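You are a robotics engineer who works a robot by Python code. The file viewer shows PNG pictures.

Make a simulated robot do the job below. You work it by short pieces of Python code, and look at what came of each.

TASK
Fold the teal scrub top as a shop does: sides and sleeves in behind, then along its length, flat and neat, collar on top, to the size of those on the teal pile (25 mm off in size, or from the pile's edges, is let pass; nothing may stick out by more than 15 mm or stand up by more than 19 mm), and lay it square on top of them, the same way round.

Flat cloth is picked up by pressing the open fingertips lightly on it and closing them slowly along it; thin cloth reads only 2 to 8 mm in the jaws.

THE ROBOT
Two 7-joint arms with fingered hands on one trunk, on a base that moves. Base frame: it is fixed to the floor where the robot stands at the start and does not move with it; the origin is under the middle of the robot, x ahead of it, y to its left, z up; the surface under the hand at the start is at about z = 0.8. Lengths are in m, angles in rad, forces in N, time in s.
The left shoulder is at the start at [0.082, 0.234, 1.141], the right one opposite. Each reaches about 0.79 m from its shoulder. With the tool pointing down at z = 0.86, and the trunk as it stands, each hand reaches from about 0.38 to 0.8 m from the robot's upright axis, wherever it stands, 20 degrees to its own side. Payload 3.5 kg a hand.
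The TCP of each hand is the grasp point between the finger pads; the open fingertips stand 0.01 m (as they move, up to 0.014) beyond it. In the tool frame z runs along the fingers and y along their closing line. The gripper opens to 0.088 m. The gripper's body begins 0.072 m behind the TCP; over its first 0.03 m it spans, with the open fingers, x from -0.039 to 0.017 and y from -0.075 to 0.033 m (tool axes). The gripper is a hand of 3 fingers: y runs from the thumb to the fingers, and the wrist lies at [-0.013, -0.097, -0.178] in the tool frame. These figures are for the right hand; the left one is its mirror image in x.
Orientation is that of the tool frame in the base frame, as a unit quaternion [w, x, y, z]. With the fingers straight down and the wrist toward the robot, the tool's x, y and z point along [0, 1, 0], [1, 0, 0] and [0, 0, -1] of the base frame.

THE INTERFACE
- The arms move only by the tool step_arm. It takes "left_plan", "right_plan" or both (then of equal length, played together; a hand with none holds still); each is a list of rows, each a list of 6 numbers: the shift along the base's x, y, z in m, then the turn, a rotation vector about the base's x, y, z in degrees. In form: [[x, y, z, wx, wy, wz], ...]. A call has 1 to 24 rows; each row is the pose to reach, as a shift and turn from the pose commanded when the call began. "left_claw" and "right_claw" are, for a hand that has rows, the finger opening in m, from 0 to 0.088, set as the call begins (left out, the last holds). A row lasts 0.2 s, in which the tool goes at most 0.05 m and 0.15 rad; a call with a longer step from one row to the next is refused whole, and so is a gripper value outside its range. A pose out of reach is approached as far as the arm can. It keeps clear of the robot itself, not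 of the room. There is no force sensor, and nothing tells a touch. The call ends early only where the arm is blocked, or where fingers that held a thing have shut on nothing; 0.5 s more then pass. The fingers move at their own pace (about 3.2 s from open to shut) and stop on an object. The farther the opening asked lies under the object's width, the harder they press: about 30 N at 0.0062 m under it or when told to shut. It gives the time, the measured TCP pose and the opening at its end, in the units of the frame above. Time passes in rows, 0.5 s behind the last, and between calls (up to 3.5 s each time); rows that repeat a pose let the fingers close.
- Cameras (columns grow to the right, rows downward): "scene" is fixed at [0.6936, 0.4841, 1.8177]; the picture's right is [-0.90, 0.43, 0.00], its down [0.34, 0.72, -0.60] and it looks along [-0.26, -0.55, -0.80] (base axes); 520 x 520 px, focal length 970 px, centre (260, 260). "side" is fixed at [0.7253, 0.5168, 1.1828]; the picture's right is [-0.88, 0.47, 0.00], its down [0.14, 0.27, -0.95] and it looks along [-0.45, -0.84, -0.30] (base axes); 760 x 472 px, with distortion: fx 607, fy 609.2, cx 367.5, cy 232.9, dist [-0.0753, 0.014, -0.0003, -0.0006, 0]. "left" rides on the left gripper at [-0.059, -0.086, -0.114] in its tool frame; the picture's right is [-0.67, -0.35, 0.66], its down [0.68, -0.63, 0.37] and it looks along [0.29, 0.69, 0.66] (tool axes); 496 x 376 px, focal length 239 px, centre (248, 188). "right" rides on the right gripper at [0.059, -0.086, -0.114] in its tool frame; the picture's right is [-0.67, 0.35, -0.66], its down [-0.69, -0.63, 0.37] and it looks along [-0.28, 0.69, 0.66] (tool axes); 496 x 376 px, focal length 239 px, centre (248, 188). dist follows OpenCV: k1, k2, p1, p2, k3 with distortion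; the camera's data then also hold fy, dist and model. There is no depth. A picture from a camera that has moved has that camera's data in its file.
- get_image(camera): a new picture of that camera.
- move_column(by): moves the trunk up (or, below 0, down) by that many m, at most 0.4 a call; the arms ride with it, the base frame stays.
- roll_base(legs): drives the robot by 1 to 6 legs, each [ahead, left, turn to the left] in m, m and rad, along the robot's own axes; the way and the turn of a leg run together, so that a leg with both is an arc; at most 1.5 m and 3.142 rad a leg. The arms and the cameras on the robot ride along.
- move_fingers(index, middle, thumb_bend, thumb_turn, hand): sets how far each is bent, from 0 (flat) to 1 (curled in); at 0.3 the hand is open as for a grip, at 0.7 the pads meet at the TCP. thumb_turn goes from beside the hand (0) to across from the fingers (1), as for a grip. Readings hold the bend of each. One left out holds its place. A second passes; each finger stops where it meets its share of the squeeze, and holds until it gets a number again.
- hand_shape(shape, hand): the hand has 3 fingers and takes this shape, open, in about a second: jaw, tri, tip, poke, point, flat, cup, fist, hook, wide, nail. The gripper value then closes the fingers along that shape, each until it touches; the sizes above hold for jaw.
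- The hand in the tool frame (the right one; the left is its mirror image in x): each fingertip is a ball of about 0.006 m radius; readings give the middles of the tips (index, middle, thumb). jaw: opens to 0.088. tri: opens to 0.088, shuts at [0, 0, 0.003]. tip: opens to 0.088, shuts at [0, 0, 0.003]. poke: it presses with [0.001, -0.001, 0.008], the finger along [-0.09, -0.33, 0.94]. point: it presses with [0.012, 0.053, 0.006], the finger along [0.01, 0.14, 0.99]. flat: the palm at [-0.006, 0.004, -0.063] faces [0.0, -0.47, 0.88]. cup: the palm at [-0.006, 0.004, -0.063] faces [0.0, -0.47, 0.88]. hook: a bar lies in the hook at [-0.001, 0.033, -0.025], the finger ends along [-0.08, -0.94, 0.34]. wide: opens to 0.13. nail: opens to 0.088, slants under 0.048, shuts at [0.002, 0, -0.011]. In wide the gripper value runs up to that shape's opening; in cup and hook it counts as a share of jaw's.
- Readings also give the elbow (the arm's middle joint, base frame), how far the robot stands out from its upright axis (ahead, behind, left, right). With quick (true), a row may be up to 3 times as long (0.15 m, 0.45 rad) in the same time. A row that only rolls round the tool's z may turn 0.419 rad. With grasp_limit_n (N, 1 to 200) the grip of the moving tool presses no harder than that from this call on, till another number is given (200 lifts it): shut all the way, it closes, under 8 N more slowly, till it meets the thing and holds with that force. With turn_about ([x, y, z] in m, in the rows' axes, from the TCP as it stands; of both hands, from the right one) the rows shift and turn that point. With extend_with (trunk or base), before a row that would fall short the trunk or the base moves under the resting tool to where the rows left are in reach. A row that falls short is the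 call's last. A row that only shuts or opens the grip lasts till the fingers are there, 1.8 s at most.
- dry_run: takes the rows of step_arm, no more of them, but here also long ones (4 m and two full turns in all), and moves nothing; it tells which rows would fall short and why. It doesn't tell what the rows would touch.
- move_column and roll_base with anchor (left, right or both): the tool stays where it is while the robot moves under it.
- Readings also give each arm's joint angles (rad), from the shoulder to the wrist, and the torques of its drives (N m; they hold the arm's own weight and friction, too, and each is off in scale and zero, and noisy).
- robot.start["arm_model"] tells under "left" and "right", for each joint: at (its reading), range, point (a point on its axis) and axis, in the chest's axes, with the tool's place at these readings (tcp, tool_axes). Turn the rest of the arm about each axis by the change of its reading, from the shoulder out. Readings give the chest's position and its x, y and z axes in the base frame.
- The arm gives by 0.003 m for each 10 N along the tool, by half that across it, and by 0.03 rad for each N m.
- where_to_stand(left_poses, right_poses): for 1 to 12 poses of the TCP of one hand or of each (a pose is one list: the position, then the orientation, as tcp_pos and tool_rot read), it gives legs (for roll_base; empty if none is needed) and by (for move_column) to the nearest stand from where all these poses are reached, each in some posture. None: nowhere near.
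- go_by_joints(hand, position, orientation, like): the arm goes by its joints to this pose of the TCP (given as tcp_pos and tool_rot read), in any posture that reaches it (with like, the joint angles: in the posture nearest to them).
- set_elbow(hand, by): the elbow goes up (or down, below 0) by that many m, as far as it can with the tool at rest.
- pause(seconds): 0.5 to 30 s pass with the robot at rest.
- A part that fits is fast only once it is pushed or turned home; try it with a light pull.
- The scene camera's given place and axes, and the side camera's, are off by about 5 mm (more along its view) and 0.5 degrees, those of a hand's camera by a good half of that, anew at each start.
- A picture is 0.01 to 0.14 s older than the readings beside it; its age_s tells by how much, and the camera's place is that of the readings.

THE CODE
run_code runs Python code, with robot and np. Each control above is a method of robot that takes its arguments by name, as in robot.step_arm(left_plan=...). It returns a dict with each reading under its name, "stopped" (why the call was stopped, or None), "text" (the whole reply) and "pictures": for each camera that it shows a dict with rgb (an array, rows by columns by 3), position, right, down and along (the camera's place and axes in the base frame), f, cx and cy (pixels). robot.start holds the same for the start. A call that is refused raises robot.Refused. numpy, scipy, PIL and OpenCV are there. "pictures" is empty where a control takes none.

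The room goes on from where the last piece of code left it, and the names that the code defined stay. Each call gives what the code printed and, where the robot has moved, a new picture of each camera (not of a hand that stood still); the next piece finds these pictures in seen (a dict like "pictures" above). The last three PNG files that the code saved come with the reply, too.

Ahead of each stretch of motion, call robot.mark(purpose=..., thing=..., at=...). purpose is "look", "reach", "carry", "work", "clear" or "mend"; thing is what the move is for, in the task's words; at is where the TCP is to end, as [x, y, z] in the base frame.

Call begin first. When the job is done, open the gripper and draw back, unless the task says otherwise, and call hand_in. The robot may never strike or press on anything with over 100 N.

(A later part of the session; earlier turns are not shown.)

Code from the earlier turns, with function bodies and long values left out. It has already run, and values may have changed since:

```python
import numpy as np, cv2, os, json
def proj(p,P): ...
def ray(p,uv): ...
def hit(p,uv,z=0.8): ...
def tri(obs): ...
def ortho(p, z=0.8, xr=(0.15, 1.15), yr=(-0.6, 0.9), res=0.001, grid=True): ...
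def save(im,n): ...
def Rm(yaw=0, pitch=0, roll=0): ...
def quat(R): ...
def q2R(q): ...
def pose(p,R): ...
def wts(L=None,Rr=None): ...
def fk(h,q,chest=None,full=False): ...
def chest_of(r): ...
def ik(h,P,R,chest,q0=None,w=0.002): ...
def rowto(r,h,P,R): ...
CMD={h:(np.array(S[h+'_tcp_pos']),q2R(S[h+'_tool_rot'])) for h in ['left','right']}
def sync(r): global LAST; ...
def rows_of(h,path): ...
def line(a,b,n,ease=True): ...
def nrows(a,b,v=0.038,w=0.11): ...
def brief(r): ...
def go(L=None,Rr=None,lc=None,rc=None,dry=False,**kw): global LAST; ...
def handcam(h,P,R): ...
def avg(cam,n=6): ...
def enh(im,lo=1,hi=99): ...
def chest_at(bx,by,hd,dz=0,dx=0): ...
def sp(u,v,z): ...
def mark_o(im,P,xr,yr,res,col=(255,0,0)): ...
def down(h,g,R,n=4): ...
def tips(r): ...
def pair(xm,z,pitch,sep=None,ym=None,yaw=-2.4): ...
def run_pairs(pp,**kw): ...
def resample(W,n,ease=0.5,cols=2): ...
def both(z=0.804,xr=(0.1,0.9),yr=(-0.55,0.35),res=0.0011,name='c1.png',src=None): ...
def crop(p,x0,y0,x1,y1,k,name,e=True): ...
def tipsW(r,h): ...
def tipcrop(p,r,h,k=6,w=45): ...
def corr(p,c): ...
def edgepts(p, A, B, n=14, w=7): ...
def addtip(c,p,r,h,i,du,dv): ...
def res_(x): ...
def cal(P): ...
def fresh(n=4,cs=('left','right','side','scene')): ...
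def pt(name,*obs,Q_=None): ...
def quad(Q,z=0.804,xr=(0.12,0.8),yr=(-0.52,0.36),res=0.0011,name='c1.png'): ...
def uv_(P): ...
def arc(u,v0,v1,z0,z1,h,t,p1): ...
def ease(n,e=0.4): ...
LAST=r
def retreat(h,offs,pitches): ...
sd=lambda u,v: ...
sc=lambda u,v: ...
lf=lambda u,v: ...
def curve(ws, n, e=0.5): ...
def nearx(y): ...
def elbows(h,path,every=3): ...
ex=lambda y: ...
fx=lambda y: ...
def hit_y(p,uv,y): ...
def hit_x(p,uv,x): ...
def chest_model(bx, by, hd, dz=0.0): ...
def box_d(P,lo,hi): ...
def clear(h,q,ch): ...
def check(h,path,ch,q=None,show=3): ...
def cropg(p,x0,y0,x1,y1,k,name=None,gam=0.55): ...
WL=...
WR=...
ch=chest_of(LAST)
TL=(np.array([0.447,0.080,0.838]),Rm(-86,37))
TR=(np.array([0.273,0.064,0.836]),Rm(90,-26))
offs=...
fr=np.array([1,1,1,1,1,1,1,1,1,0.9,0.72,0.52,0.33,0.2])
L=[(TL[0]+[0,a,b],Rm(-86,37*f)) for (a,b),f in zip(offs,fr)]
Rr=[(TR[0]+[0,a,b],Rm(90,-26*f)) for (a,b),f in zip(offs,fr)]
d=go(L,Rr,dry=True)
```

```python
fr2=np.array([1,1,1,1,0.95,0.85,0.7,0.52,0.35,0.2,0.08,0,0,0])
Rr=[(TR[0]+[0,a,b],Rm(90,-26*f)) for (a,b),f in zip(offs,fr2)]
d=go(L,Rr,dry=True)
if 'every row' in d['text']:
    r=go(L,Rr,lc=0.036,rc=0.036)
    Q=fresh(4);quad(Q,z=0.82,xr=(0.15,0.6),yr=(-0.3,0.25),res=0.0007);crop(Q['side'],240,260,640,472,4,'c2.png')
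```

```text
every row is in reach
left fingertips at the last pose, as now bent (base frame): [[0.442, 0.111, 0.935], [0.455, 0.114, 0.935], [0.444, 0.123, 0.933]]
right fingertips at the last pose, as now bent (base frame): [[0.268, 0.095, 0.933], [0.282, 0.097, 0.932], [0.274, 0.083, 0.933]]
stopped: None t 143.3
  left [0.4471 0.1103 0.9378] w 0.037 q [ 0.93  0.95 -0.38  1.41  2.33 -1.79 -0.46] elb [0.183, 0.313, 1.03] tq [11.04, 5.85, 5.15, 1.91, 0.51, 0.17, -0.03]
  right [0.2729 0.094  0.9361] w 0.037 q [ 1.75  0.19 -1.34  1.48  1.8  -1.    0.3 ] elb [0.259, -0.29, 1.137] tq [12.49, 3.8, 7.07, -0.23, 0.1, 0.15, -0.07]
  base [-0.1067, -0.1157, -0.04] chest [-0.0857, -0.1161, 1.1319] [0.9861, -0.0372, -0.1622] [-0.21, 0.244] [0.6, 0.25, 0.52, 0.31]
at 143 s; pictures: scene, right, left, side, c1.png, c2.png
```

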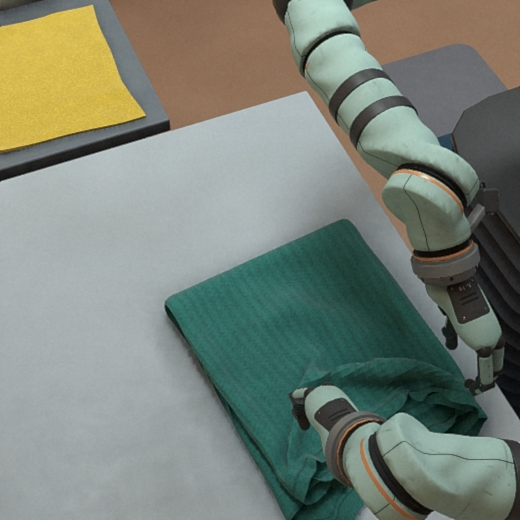

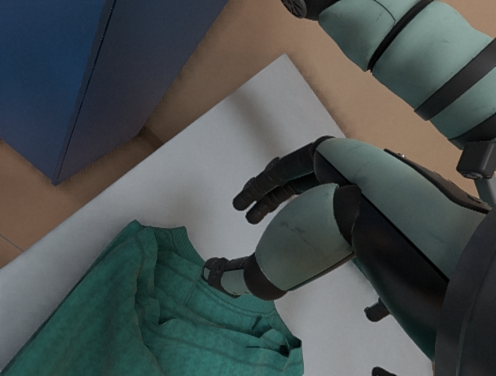

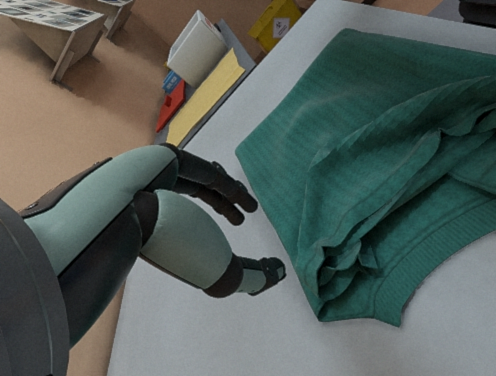

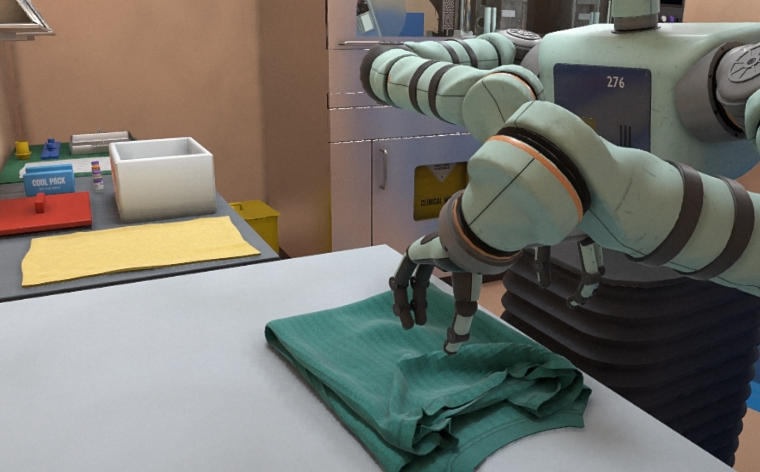

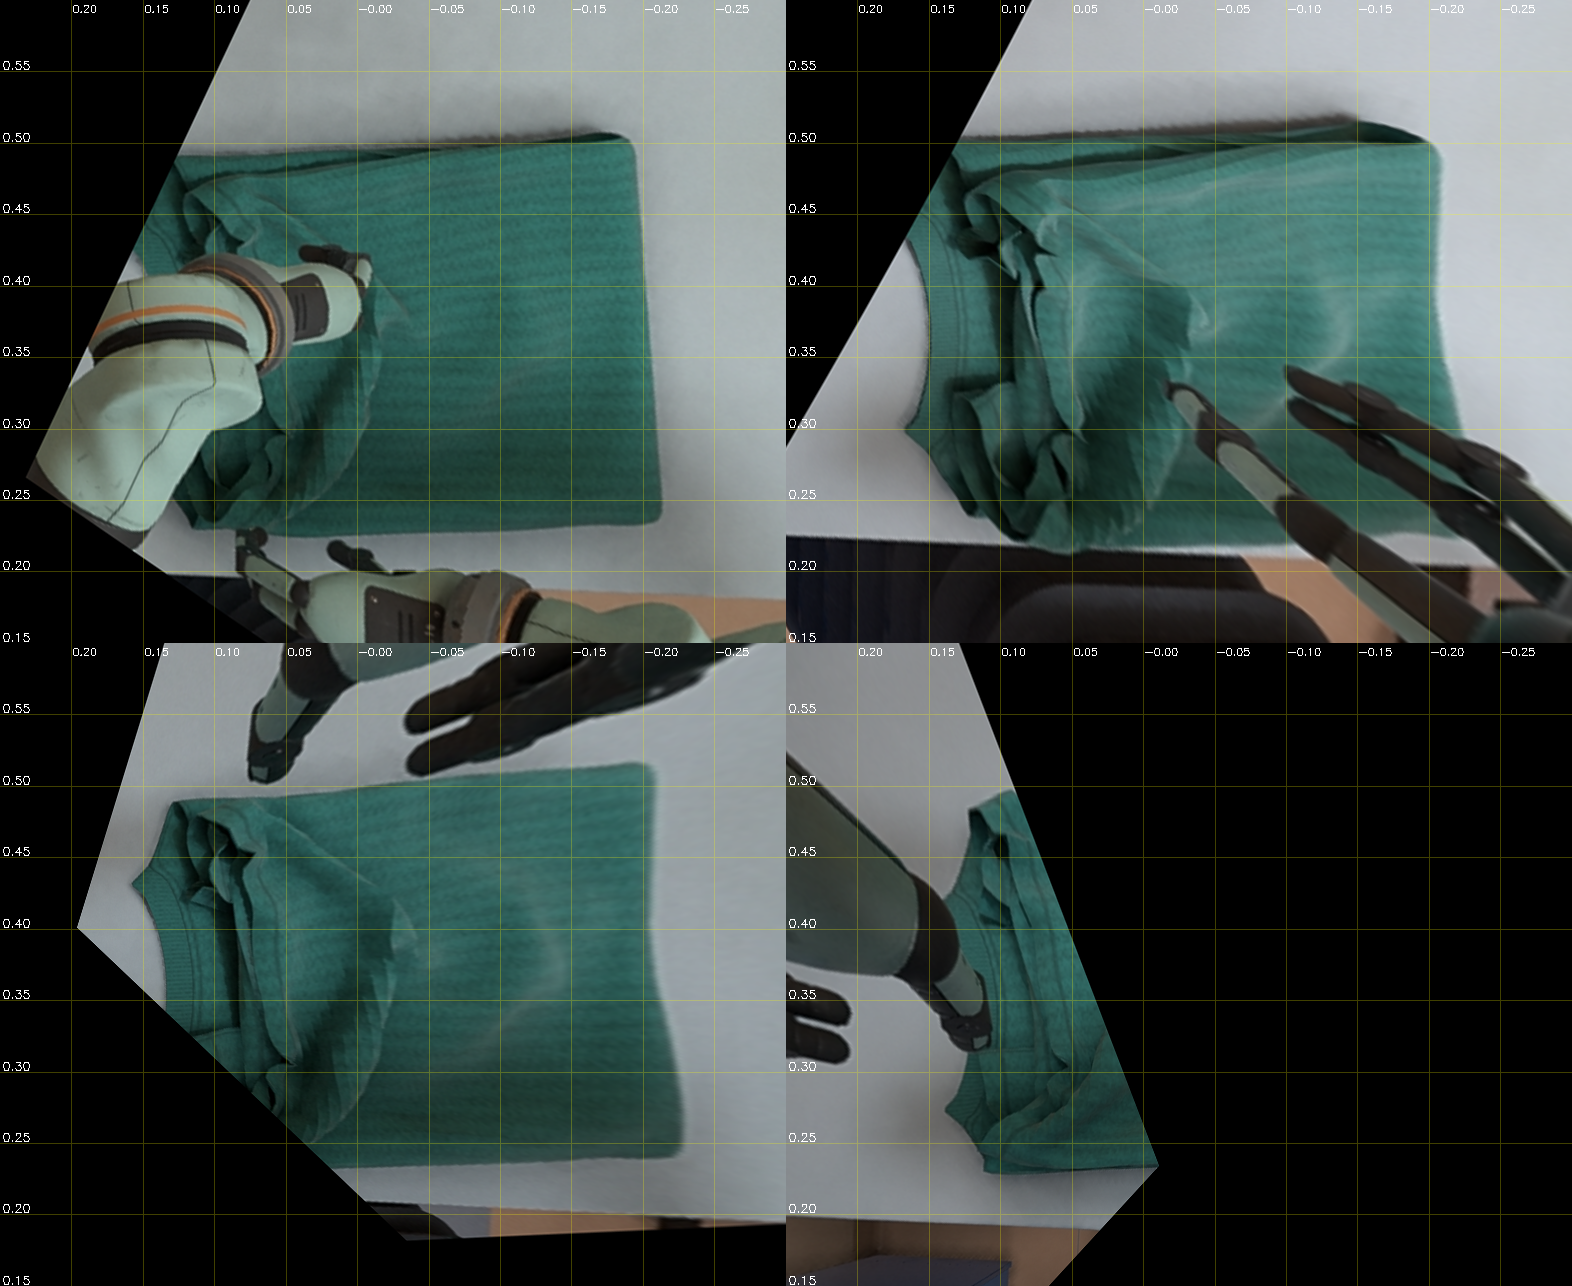

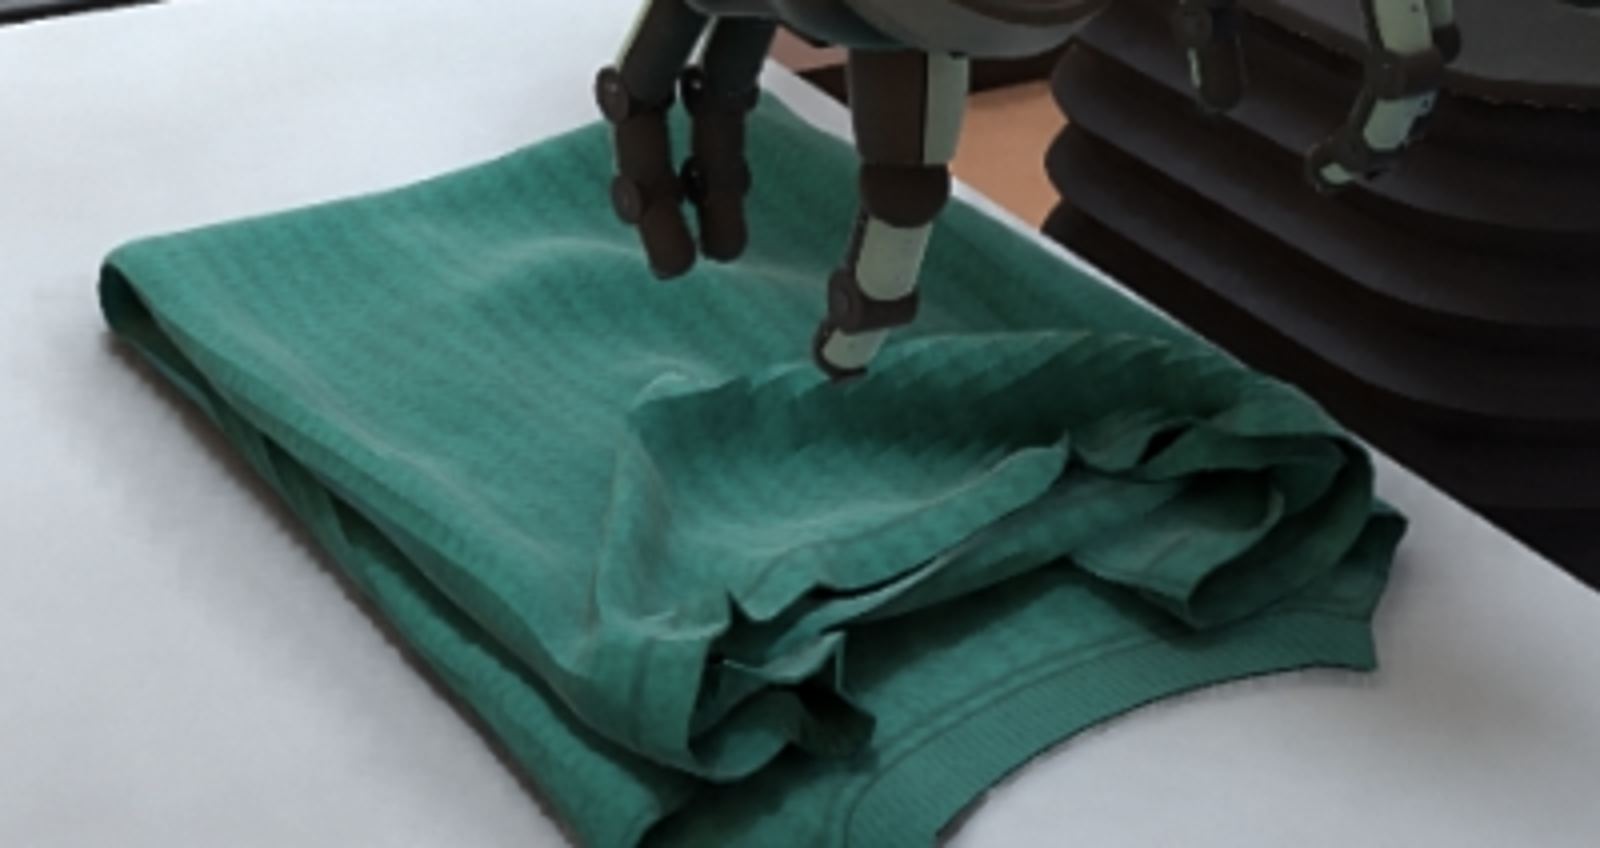

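```python
RL=Rm(-25);RR=Rm(14)
pR=np.array([0.368,-0.180,0.818]);sL=np.array([0.355,-0.04,0.829])
Rr=curve([CMD['right'],(np.array([0.32,-0.08,0.915]),Rm(52)),(pR+[0,0,0.045],Rm(17)),(pR,RR)],16,0.3)
L=curve([CMD['left'],(np.array([0.41,0.07,0.93]),Rm(-55,3)),(sL+[0.005,0.008,0.05],Rm(-28)),(sL,RL)],16,0.7)
def handpts(h,P,R):
    s=-1 if h=='left' else 1
    loc=np.array([[0,0.05,0],[0,-0.05,0],[0,0,-0.06],[0,-0.05,-0.1],[s*0.059,-0.086,-0.114],[-s*0.013,-0.097,-0.178]]);rad=np.array([0.012,0.012,0.045,0.04,0.025,0.055])
    return np.array(P)+loc@R.T,rad
def handgap(L,Rr):
    g=[]
    for (a,Ra),(b,Rb) in zip(L,Rr):
        A,ra=handpts('left',a,Ra);B,rb=handpts('right',b,Rb)
        g.append((np.linalg.norm(A[:,None]-B[None],axis=-1)-ra[:,None]-rb[None]).min())
    print('hand gap',np.round(g,3))
handgap(L,Rr);ch=chest_of(LAST);check('left',L,ch,show=0);check('right',Rr,ch,show=0)
robot.mark(purpose='reach',thing='teal scrub top, fold and ruck',at=sL.tolist())
d=go(L,Rr,dry=True)
if 'every row' in d['text']:
    r=go(L,Rr,lc=0.085,rc=0.088);tips(r)
```

```text
hand gap [0.083 0.082 0.083 0.084 0.086 0.087 0.087 0.085 0.076 0.064 0.055 0.052
 0.054 0.048 0.042 0.039]
left worst clear (cab,tab,wall,body) [0.06 0.05 0.38 0.12] maxerr 0.0
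right worst clear (cab,tab,wall,body) [0.38 0.07 0.71 0.05] maxerr 0.0
every row is in reach
left fingertips at the last pose, as now bent (base frame): [[0.374, -0.055, 0.826], [0.38, -0.042, 0.826], [0.332, -0.03, 0.827]]
right fingertips at the last pose, as now bent (base frame): [[0.39, -0.169, 0.815], [0.393, -0.183, 0.815], [0.344, -0.186, 0.816]]
stopped: None t 147.6
  left [ 0.355  -0.0403  0.829 ] w 0.0814 q [ 0.77  0.74 -0.81  2.12  1.02 -1.65  1.31] elb [0.163, 0.273, 0.954] tq [9.11, 3.08, 4.67, 2.91, -0.04, 0.06, 0.01]
  right [ 0.3673 -0.1804  0.8187] w 0.0823 q [ 1.42  0.78 -1.55  1.99  0.99 -1.36  1.9 ] elb [0.231, -0.485, 1.091] tq [10.6, 3.87, 5.63, 1.19, -0.08, -0.08, -0.04]
  base [-0.1067, -0.1157, -0.04] chest [-0.0868, -0.1173, 1.1329] [0.9863, -0.0372, -0.1605] [-0.21, 0.244] [0.54, 0.25, 0.47, 0.42]
left [[-0.0053, 0.046, 0.0024], [0.0095, 0.0492, 0.0039], [0.0003, -0.0488, 0.0016]] [0.33, 0.31, 0.34, 0.98] [ 0.07  0.32 -0.16] [ 0.     -0.0003  0.    ]
right [[0.0049, 0.0479, 0.0033], [-0.0092, 0.0498, 0.0034], [-0.0001, -0.0506, 0.0022]] [0.31, 0.3, 0.34, 0.98] [-0.02  0.16  0.13] [-0.0007 -0.0004  0.0007]
at 148 s; pictures: scene, right, left, side
```

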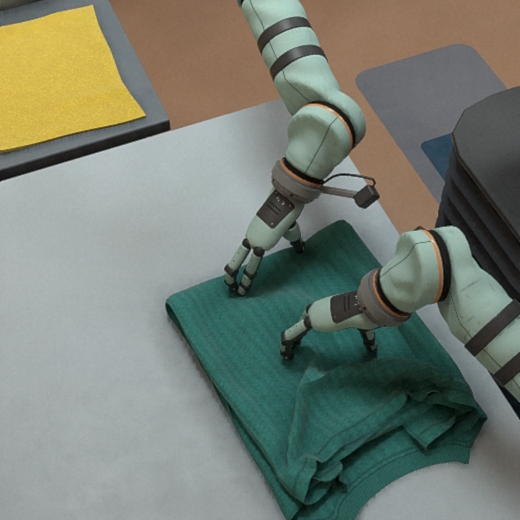

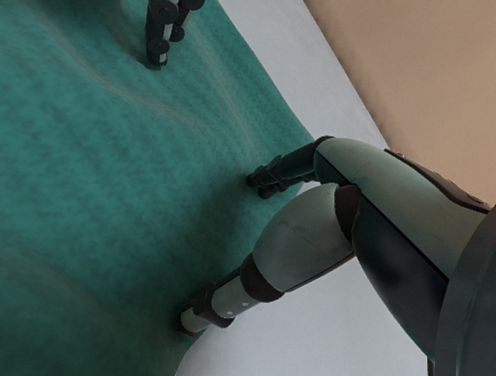

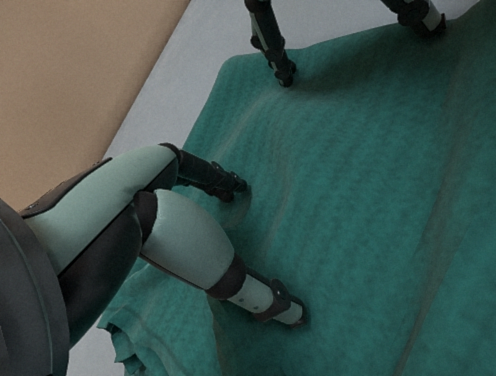

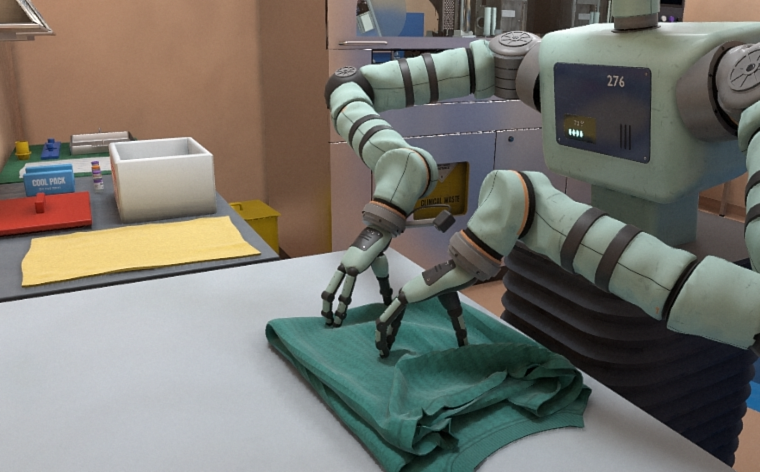

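```python
pR2=pR-[0,0,0.003]
L=[(sL-[0,0,0.002],RL)]+[(np.array([0.355-0.008*t,-0.04+0.165*t,0.827-0.002*t]),Rm(-25+15*t)) for t in ease(14,0.5)]
L+=[(L[-1][0]+[0,0.006,0.015],L[-1][1]),(L[-1][0]+[0.003,0.004,0.04],Rm(-12)),(L[-1][0]+[0.012,-0.01,0.065],Rm(-16))]
check('left',L,chest_of(LAST),show=4)
```

```text
left [ 0.36 -0.04  0.83] err 0.0 0.0 elb [0.16 0.27 0.95] clr [0.1  0.07 0.45 0.12] q [ 0.8  0.7 -0.8  2.1  1.  -1.6  1.3]
   left [ 0.35 -0.    0.83] err 0.0 0.0 elb [0.14 0.3  0.96] clr [0.07 0.08 0.42 0.13] q [ 0.7  0.8 -0.8  2.2  1.  -1.6  1.3]
   left [0.35 0.06 0.83] err 0.0 0.0 elb [0.11 0.34 0.98] clr [0.03 0.07 0.38 0.15] q [ 0.6  1.  -0.7  2.2  1.  -1.5  1.3]
   left [0.35 0.11 0.83] err 0.0 0.0 elb [0.08 0.37 1.  ] clr [0.   0.07 0.35 0.16] q [ 0.5  1.1 -0.6  2.2  1.  -1.4  1.3]
   left [0.35 0.13 0.86] err 0.0 0.0 elb [0.08 0.39 1.04] clr [0.01 0.11 0.33 0.17] q [ 0.5  1.2 -0.5  2.3  1.2 -1.4  1.3]
   left [0.36 0.12 0.89] err 0.0 0.0 elb [0.1  0.38 1.04] clr [0.03 0.14 0.34 0.16] q [ 0.6  1.2 -0.5  2.2  1.3 -1.4  1.2]
left worst clear (cab,tab,wall,body) [0.   0.07 0.33 0.12] maxerr 0.0
at 148 s; pictures: none, as the robot has not moved
```

```python
robot.mark(purpose='work',thing='teal scrub top, stroke the ruck out toward the hem',at=L[-4][0].tolist())
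r=robot.set_elbow(hand='left',by=0.15);LAST=r;brief(r)
check('left',L,chest_of(LAST),show=0)
Rr=[(pR2,RR)]*len(L)
d=go(L,Rr,dry=True)
if 'every row' in d['text']:
    r=go(L,Rr);tips(r)
    Q=fresh(4);quad(Q,z=0.82,xr=(0.15,0.6),yr=(-0.3,0.25),res=0.0007);crop(Q['side'],240,260,640,472,4,'c2.png')
```

```text
stopped: None t 148.9
  left [ 0.3555 -0.0403  0.8287] w 0.0814 q [ 1.38  0.98 -1.54  2.13  0.94 -1.22  1.71] elb [0.231, 0.28, 1.105] tq [10.61, 3.29, 5.28, 0.85, -0.05, -0.07, -0.01]
  right [ 0.3672 -0.1804  0.8187] w 0.0816 q [ 1.42  0.78 -1.55  1.99  0.99 -1.36  1.9 ] elb [0.231, -0.485, 1.091] tq [11.09, 4.38, 5.76, 1.16, -0.13, -0.11, -0.05]
  base [-0.1067, -0.1157, -0.04] chest [-0.0864, -0.1174, 1.1323] [0.9862, -0.0371, -0.1614] [-0.21, 0.244] [0.54, 0.25, 0.48, 0.42]
left worst clear (cab,tab,wall,body) [0.11 0.07 0.34 0.13] maxerr 0.0
every row is in reach
left fingertips at the last pose, as now bent (base frame): [[0.402, 0.097, 0.887], [0.408, 0.11, 0.886], [0.312, 0.128, 0.888]]
right fingertips at the last pose, as now bent (base frame): [[0.413, -0.164, 0.812], [0.419, -0.177, 0.811], [0.319, -0.192, 0.814]]
stopped: None t 154.0
  left [0.3589 0.1149 0.8898] w 0.081 q [ 1.38  1.52 -1.5   2.28  1.08 -0.98  1.45] elb [0.125, 0.3781, 1.179] tq [7.48, 3.97, 5.01, 0.3, -0.09, 0.09, 0.03]
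  right [ 0.3679 -0.18    0.8166] w 0.077 q [ 1.43  0.78 -1.57  1.98  0.98 -1.35  1.91] elb [0.232, -0.484, 1.092] tq [10.33, 3.71, 4.99, 0.85, 0.07, 0.06, -0.1]
  base [-0.1067, -0.1157, -0.04] chest [-0.0872, -0.1169, 1.1329] [0.9864, -0.0372, -0.16] [-0.21, 0.244] [0.54, 0.25, 0.58, 0.42]
left [[-0.0053, 0.046, 0.0024], [0.0096, 0.0475, 0.0024], [0.0003, -0.0488, 0.0016]] [0.32, 0.32, 0.35, 0.97] [ 0.18  0.14 -0.1 ] [-0.0001 -0.0001 -0.0002]
right [[0.0043, 0.0498, 0.0017], [-0.0092, 0.0498, 0.0034], [0.001, -0.0458, 0.0007]] [0.3, 0.3, 0.38, 0.97] [-0.07 -0.09  0.13] [-0.0001  0.      0.0016]
at 161 s; pictures: scene, right, left, side, c1.png, c2.png
```

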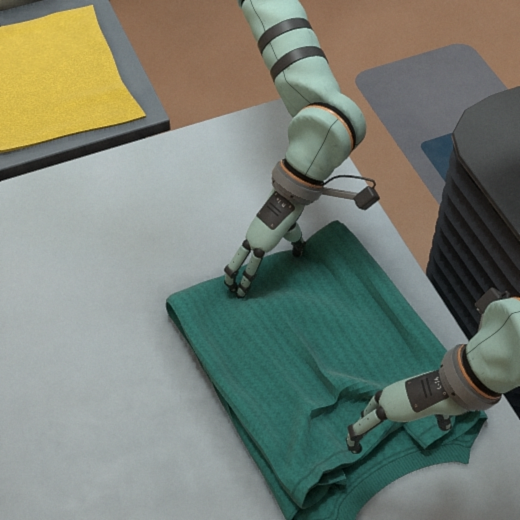

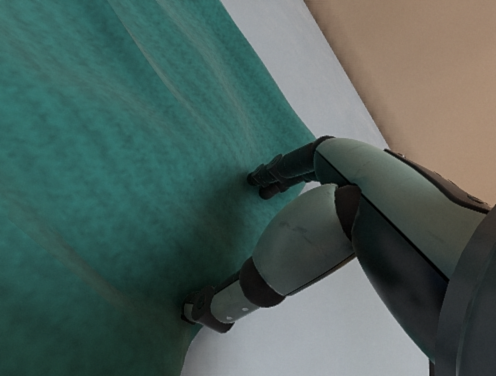

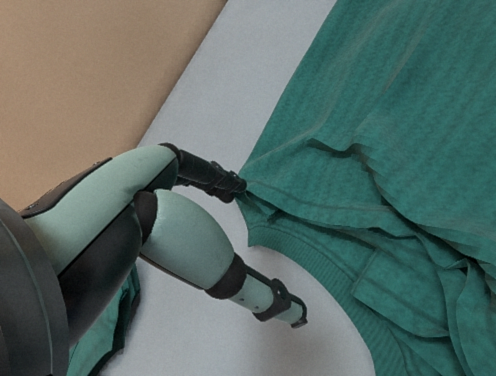

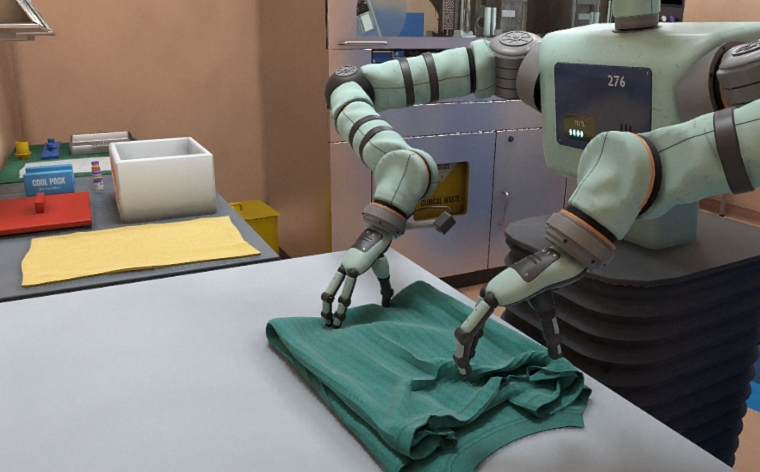

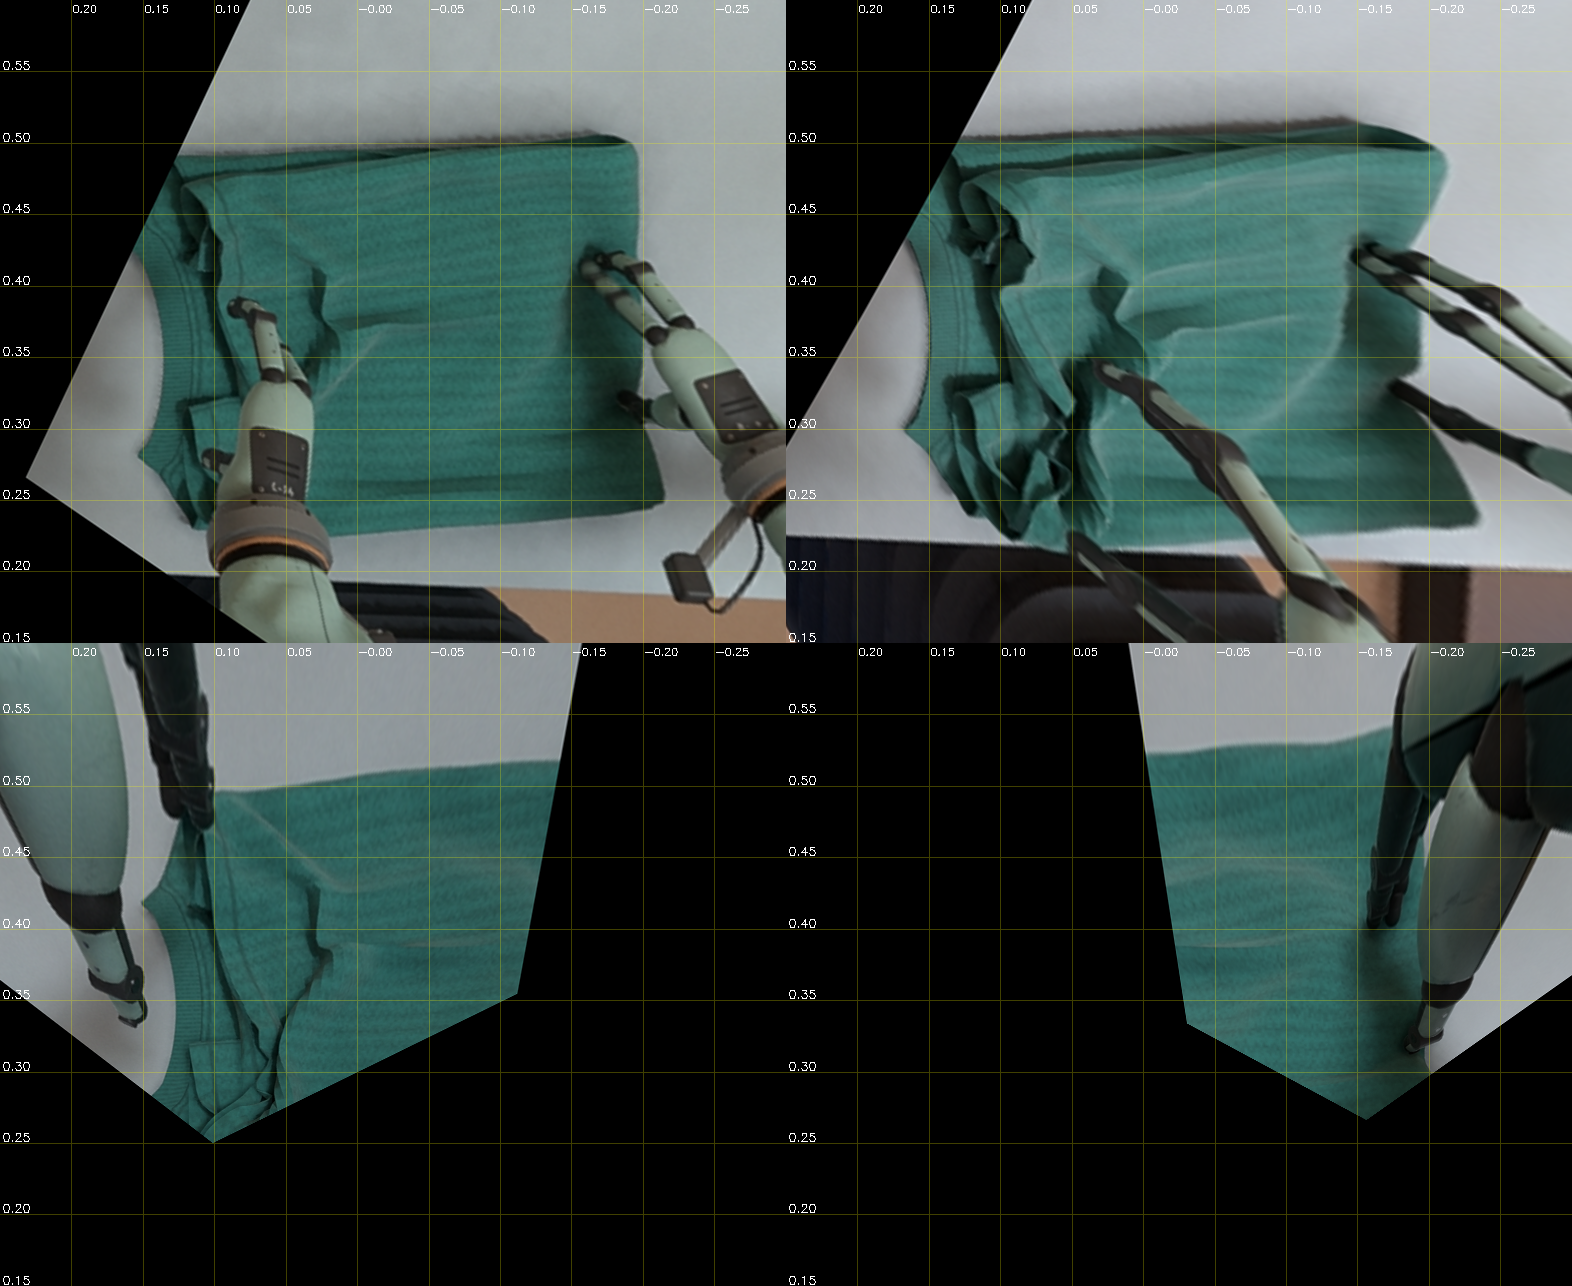

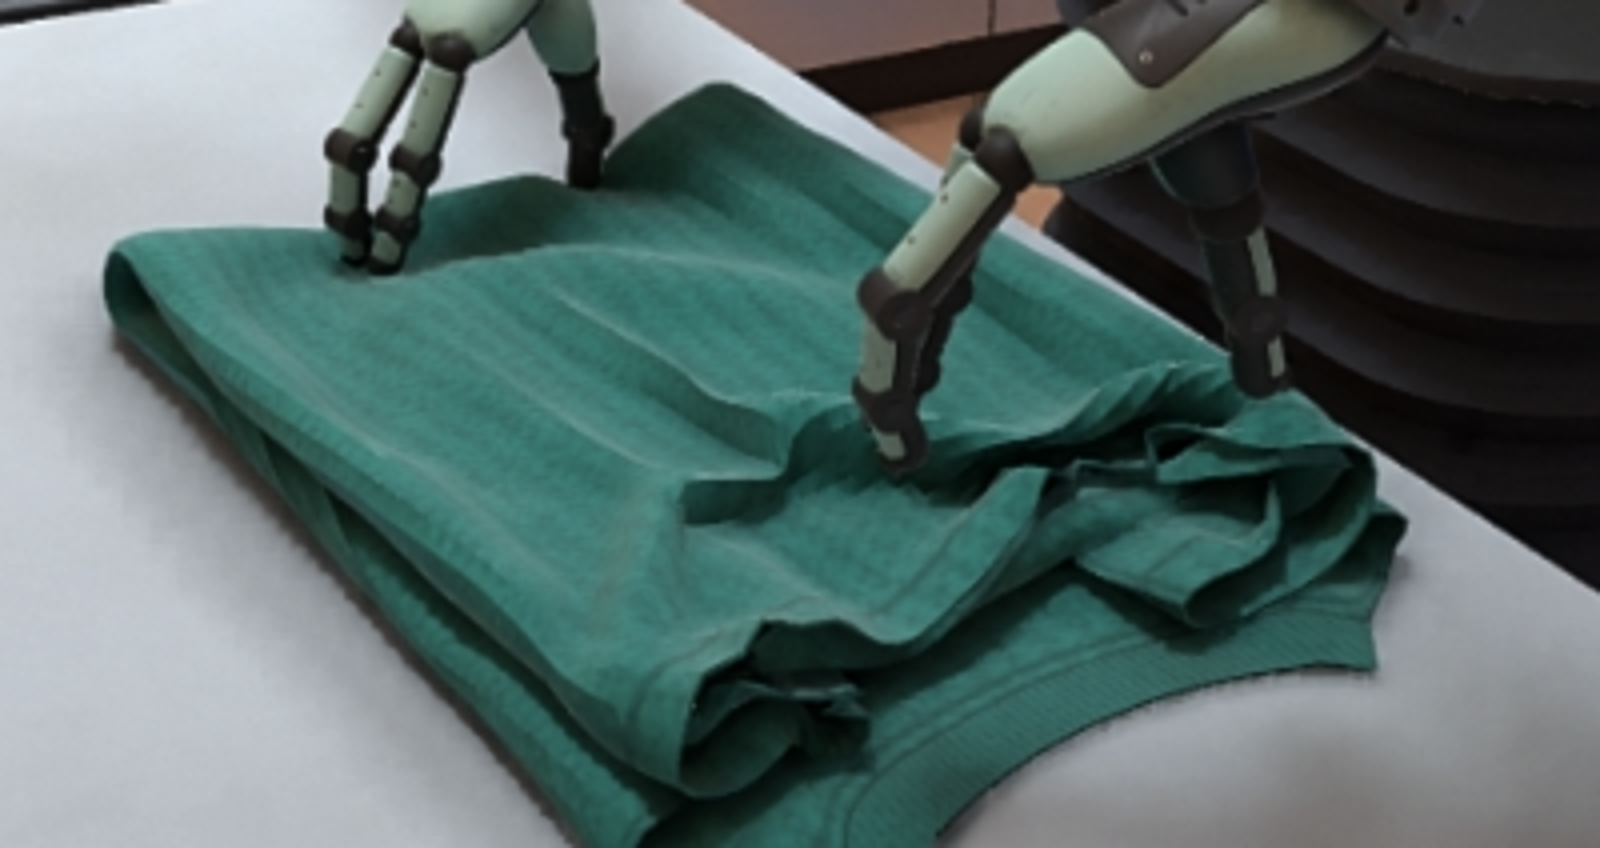

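```python
import inspect
Q=fresh(4,['scene','side','left','right'])
print(Q.keys())
from PIL import Image
Image.fromarray(Q['scene']['rgb'].astype('uint8')).resize((1040,1040),Image.LANCZOS).save('a.png')
Image.fromarray(Q['side']['rgb'].astype('uint8')).resize((1520,944),Image.LANCZOS).save('b.png')
Image.fromarray(Q['left']['rgb'].astype('uint8')).resize((992,752),Image.LANCZOS).save('c.png')
```

```text
dict_keys(['scene', 'side', 'left', 'right'])
at 170 s; pictures: a.png, b.png, c.png
```

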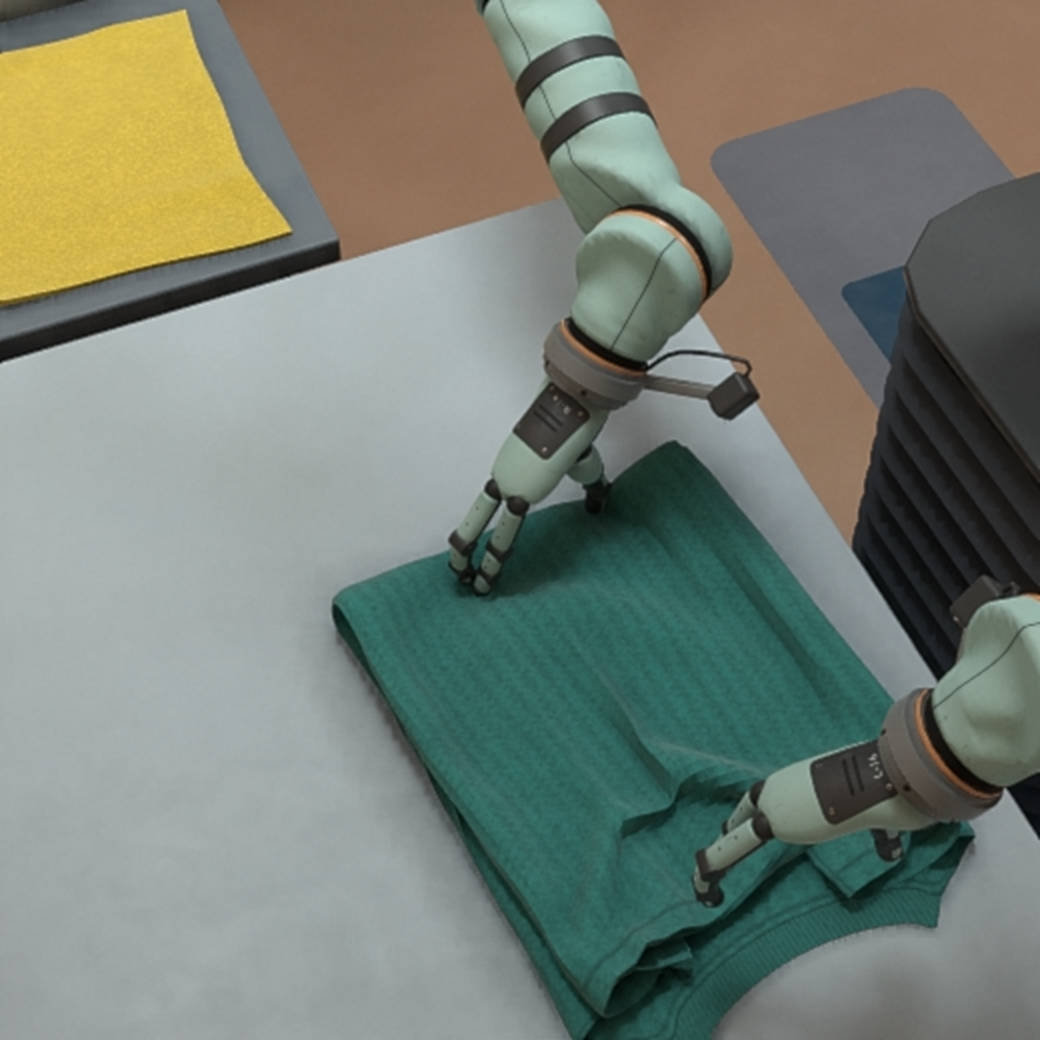

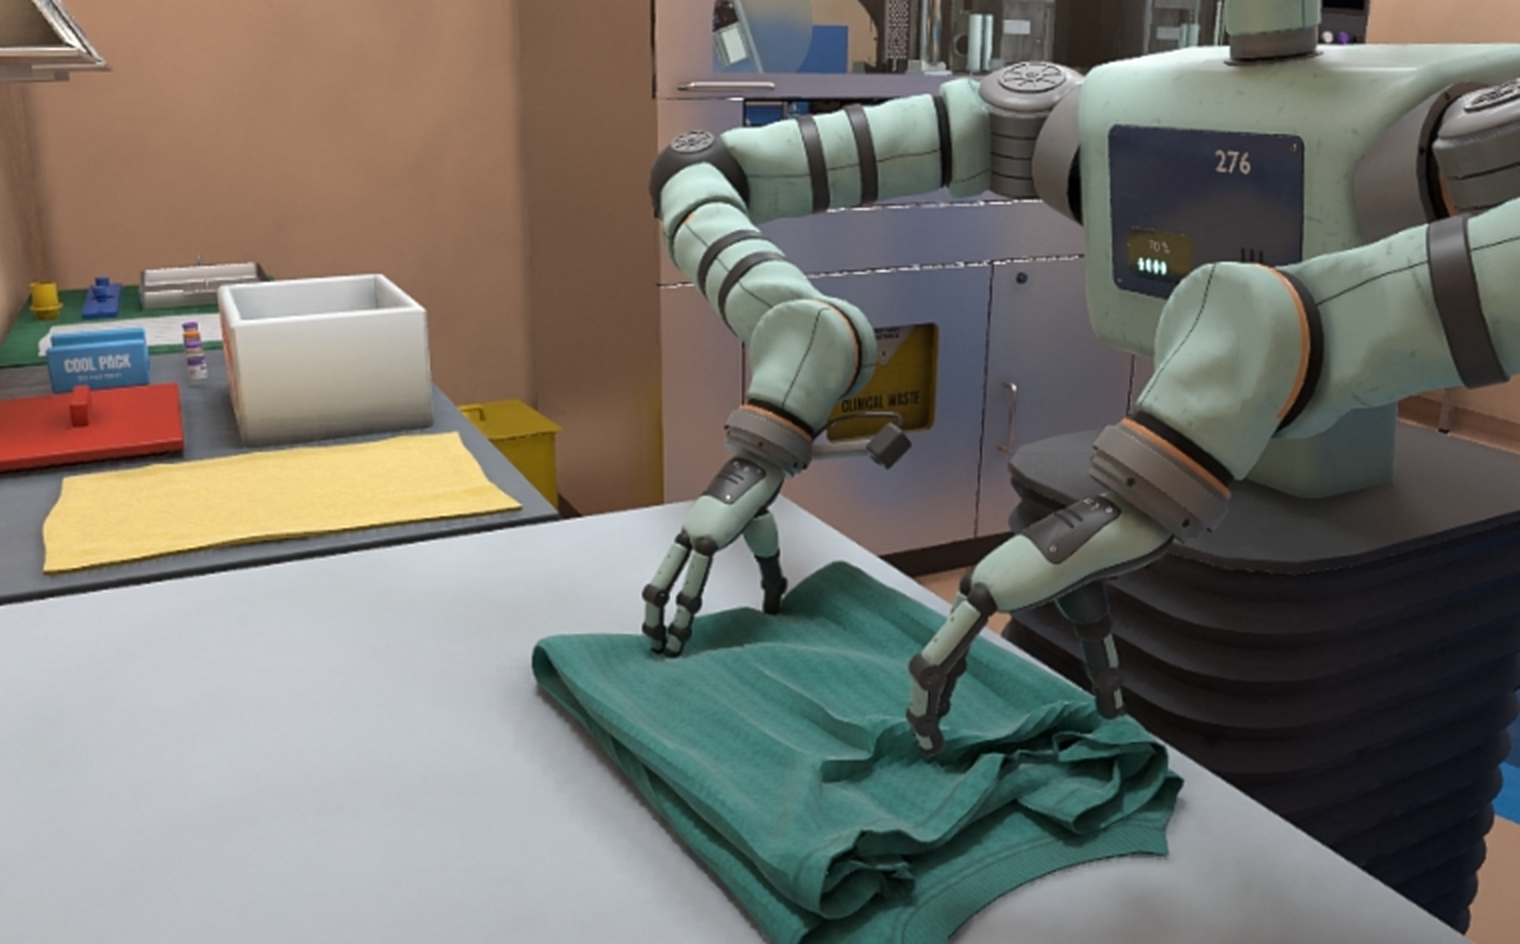

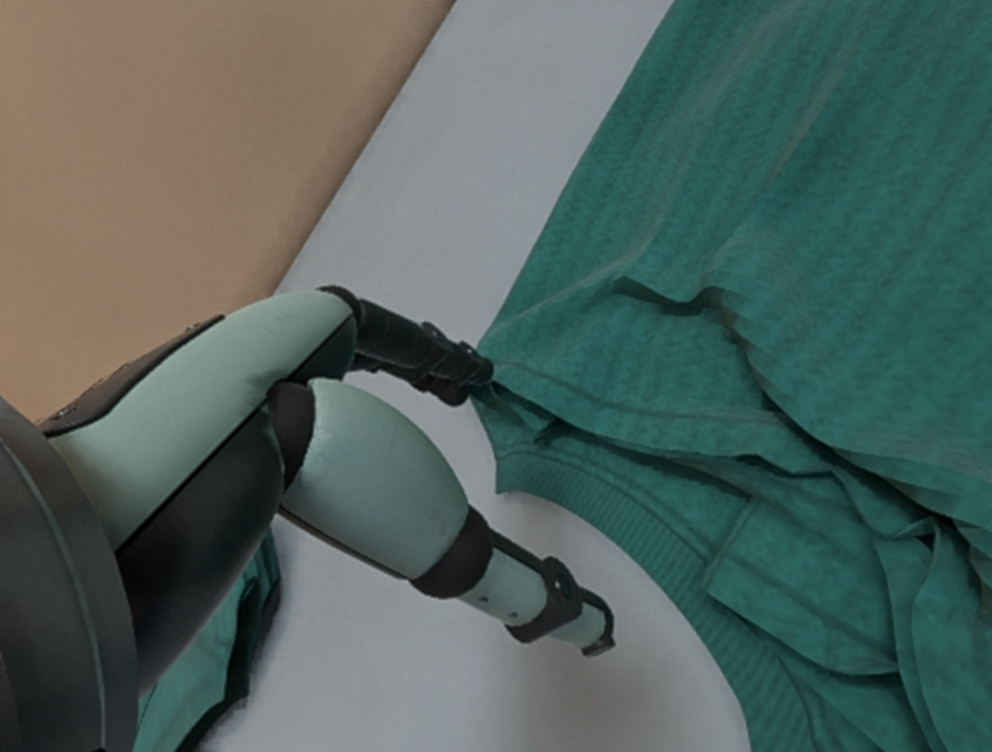

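```python
crop(Q['side'],370,310,610,472,6,'a.png')
crop(Q['scene'],260,320,500,520,5,'b.png')
quad(Q,z=0.82,xr=(0.18,0.56),yr=(-0.25,0.2),res=0.0006)
print(Q['right']['position'],Q['left']['position'])
```

```text
[ 0.27446392 -0.14498251  0.92810993] [0.26473272 0.08207333 1.00050391]
at 170 s; pictures: a.png, b.png, c1.png
```

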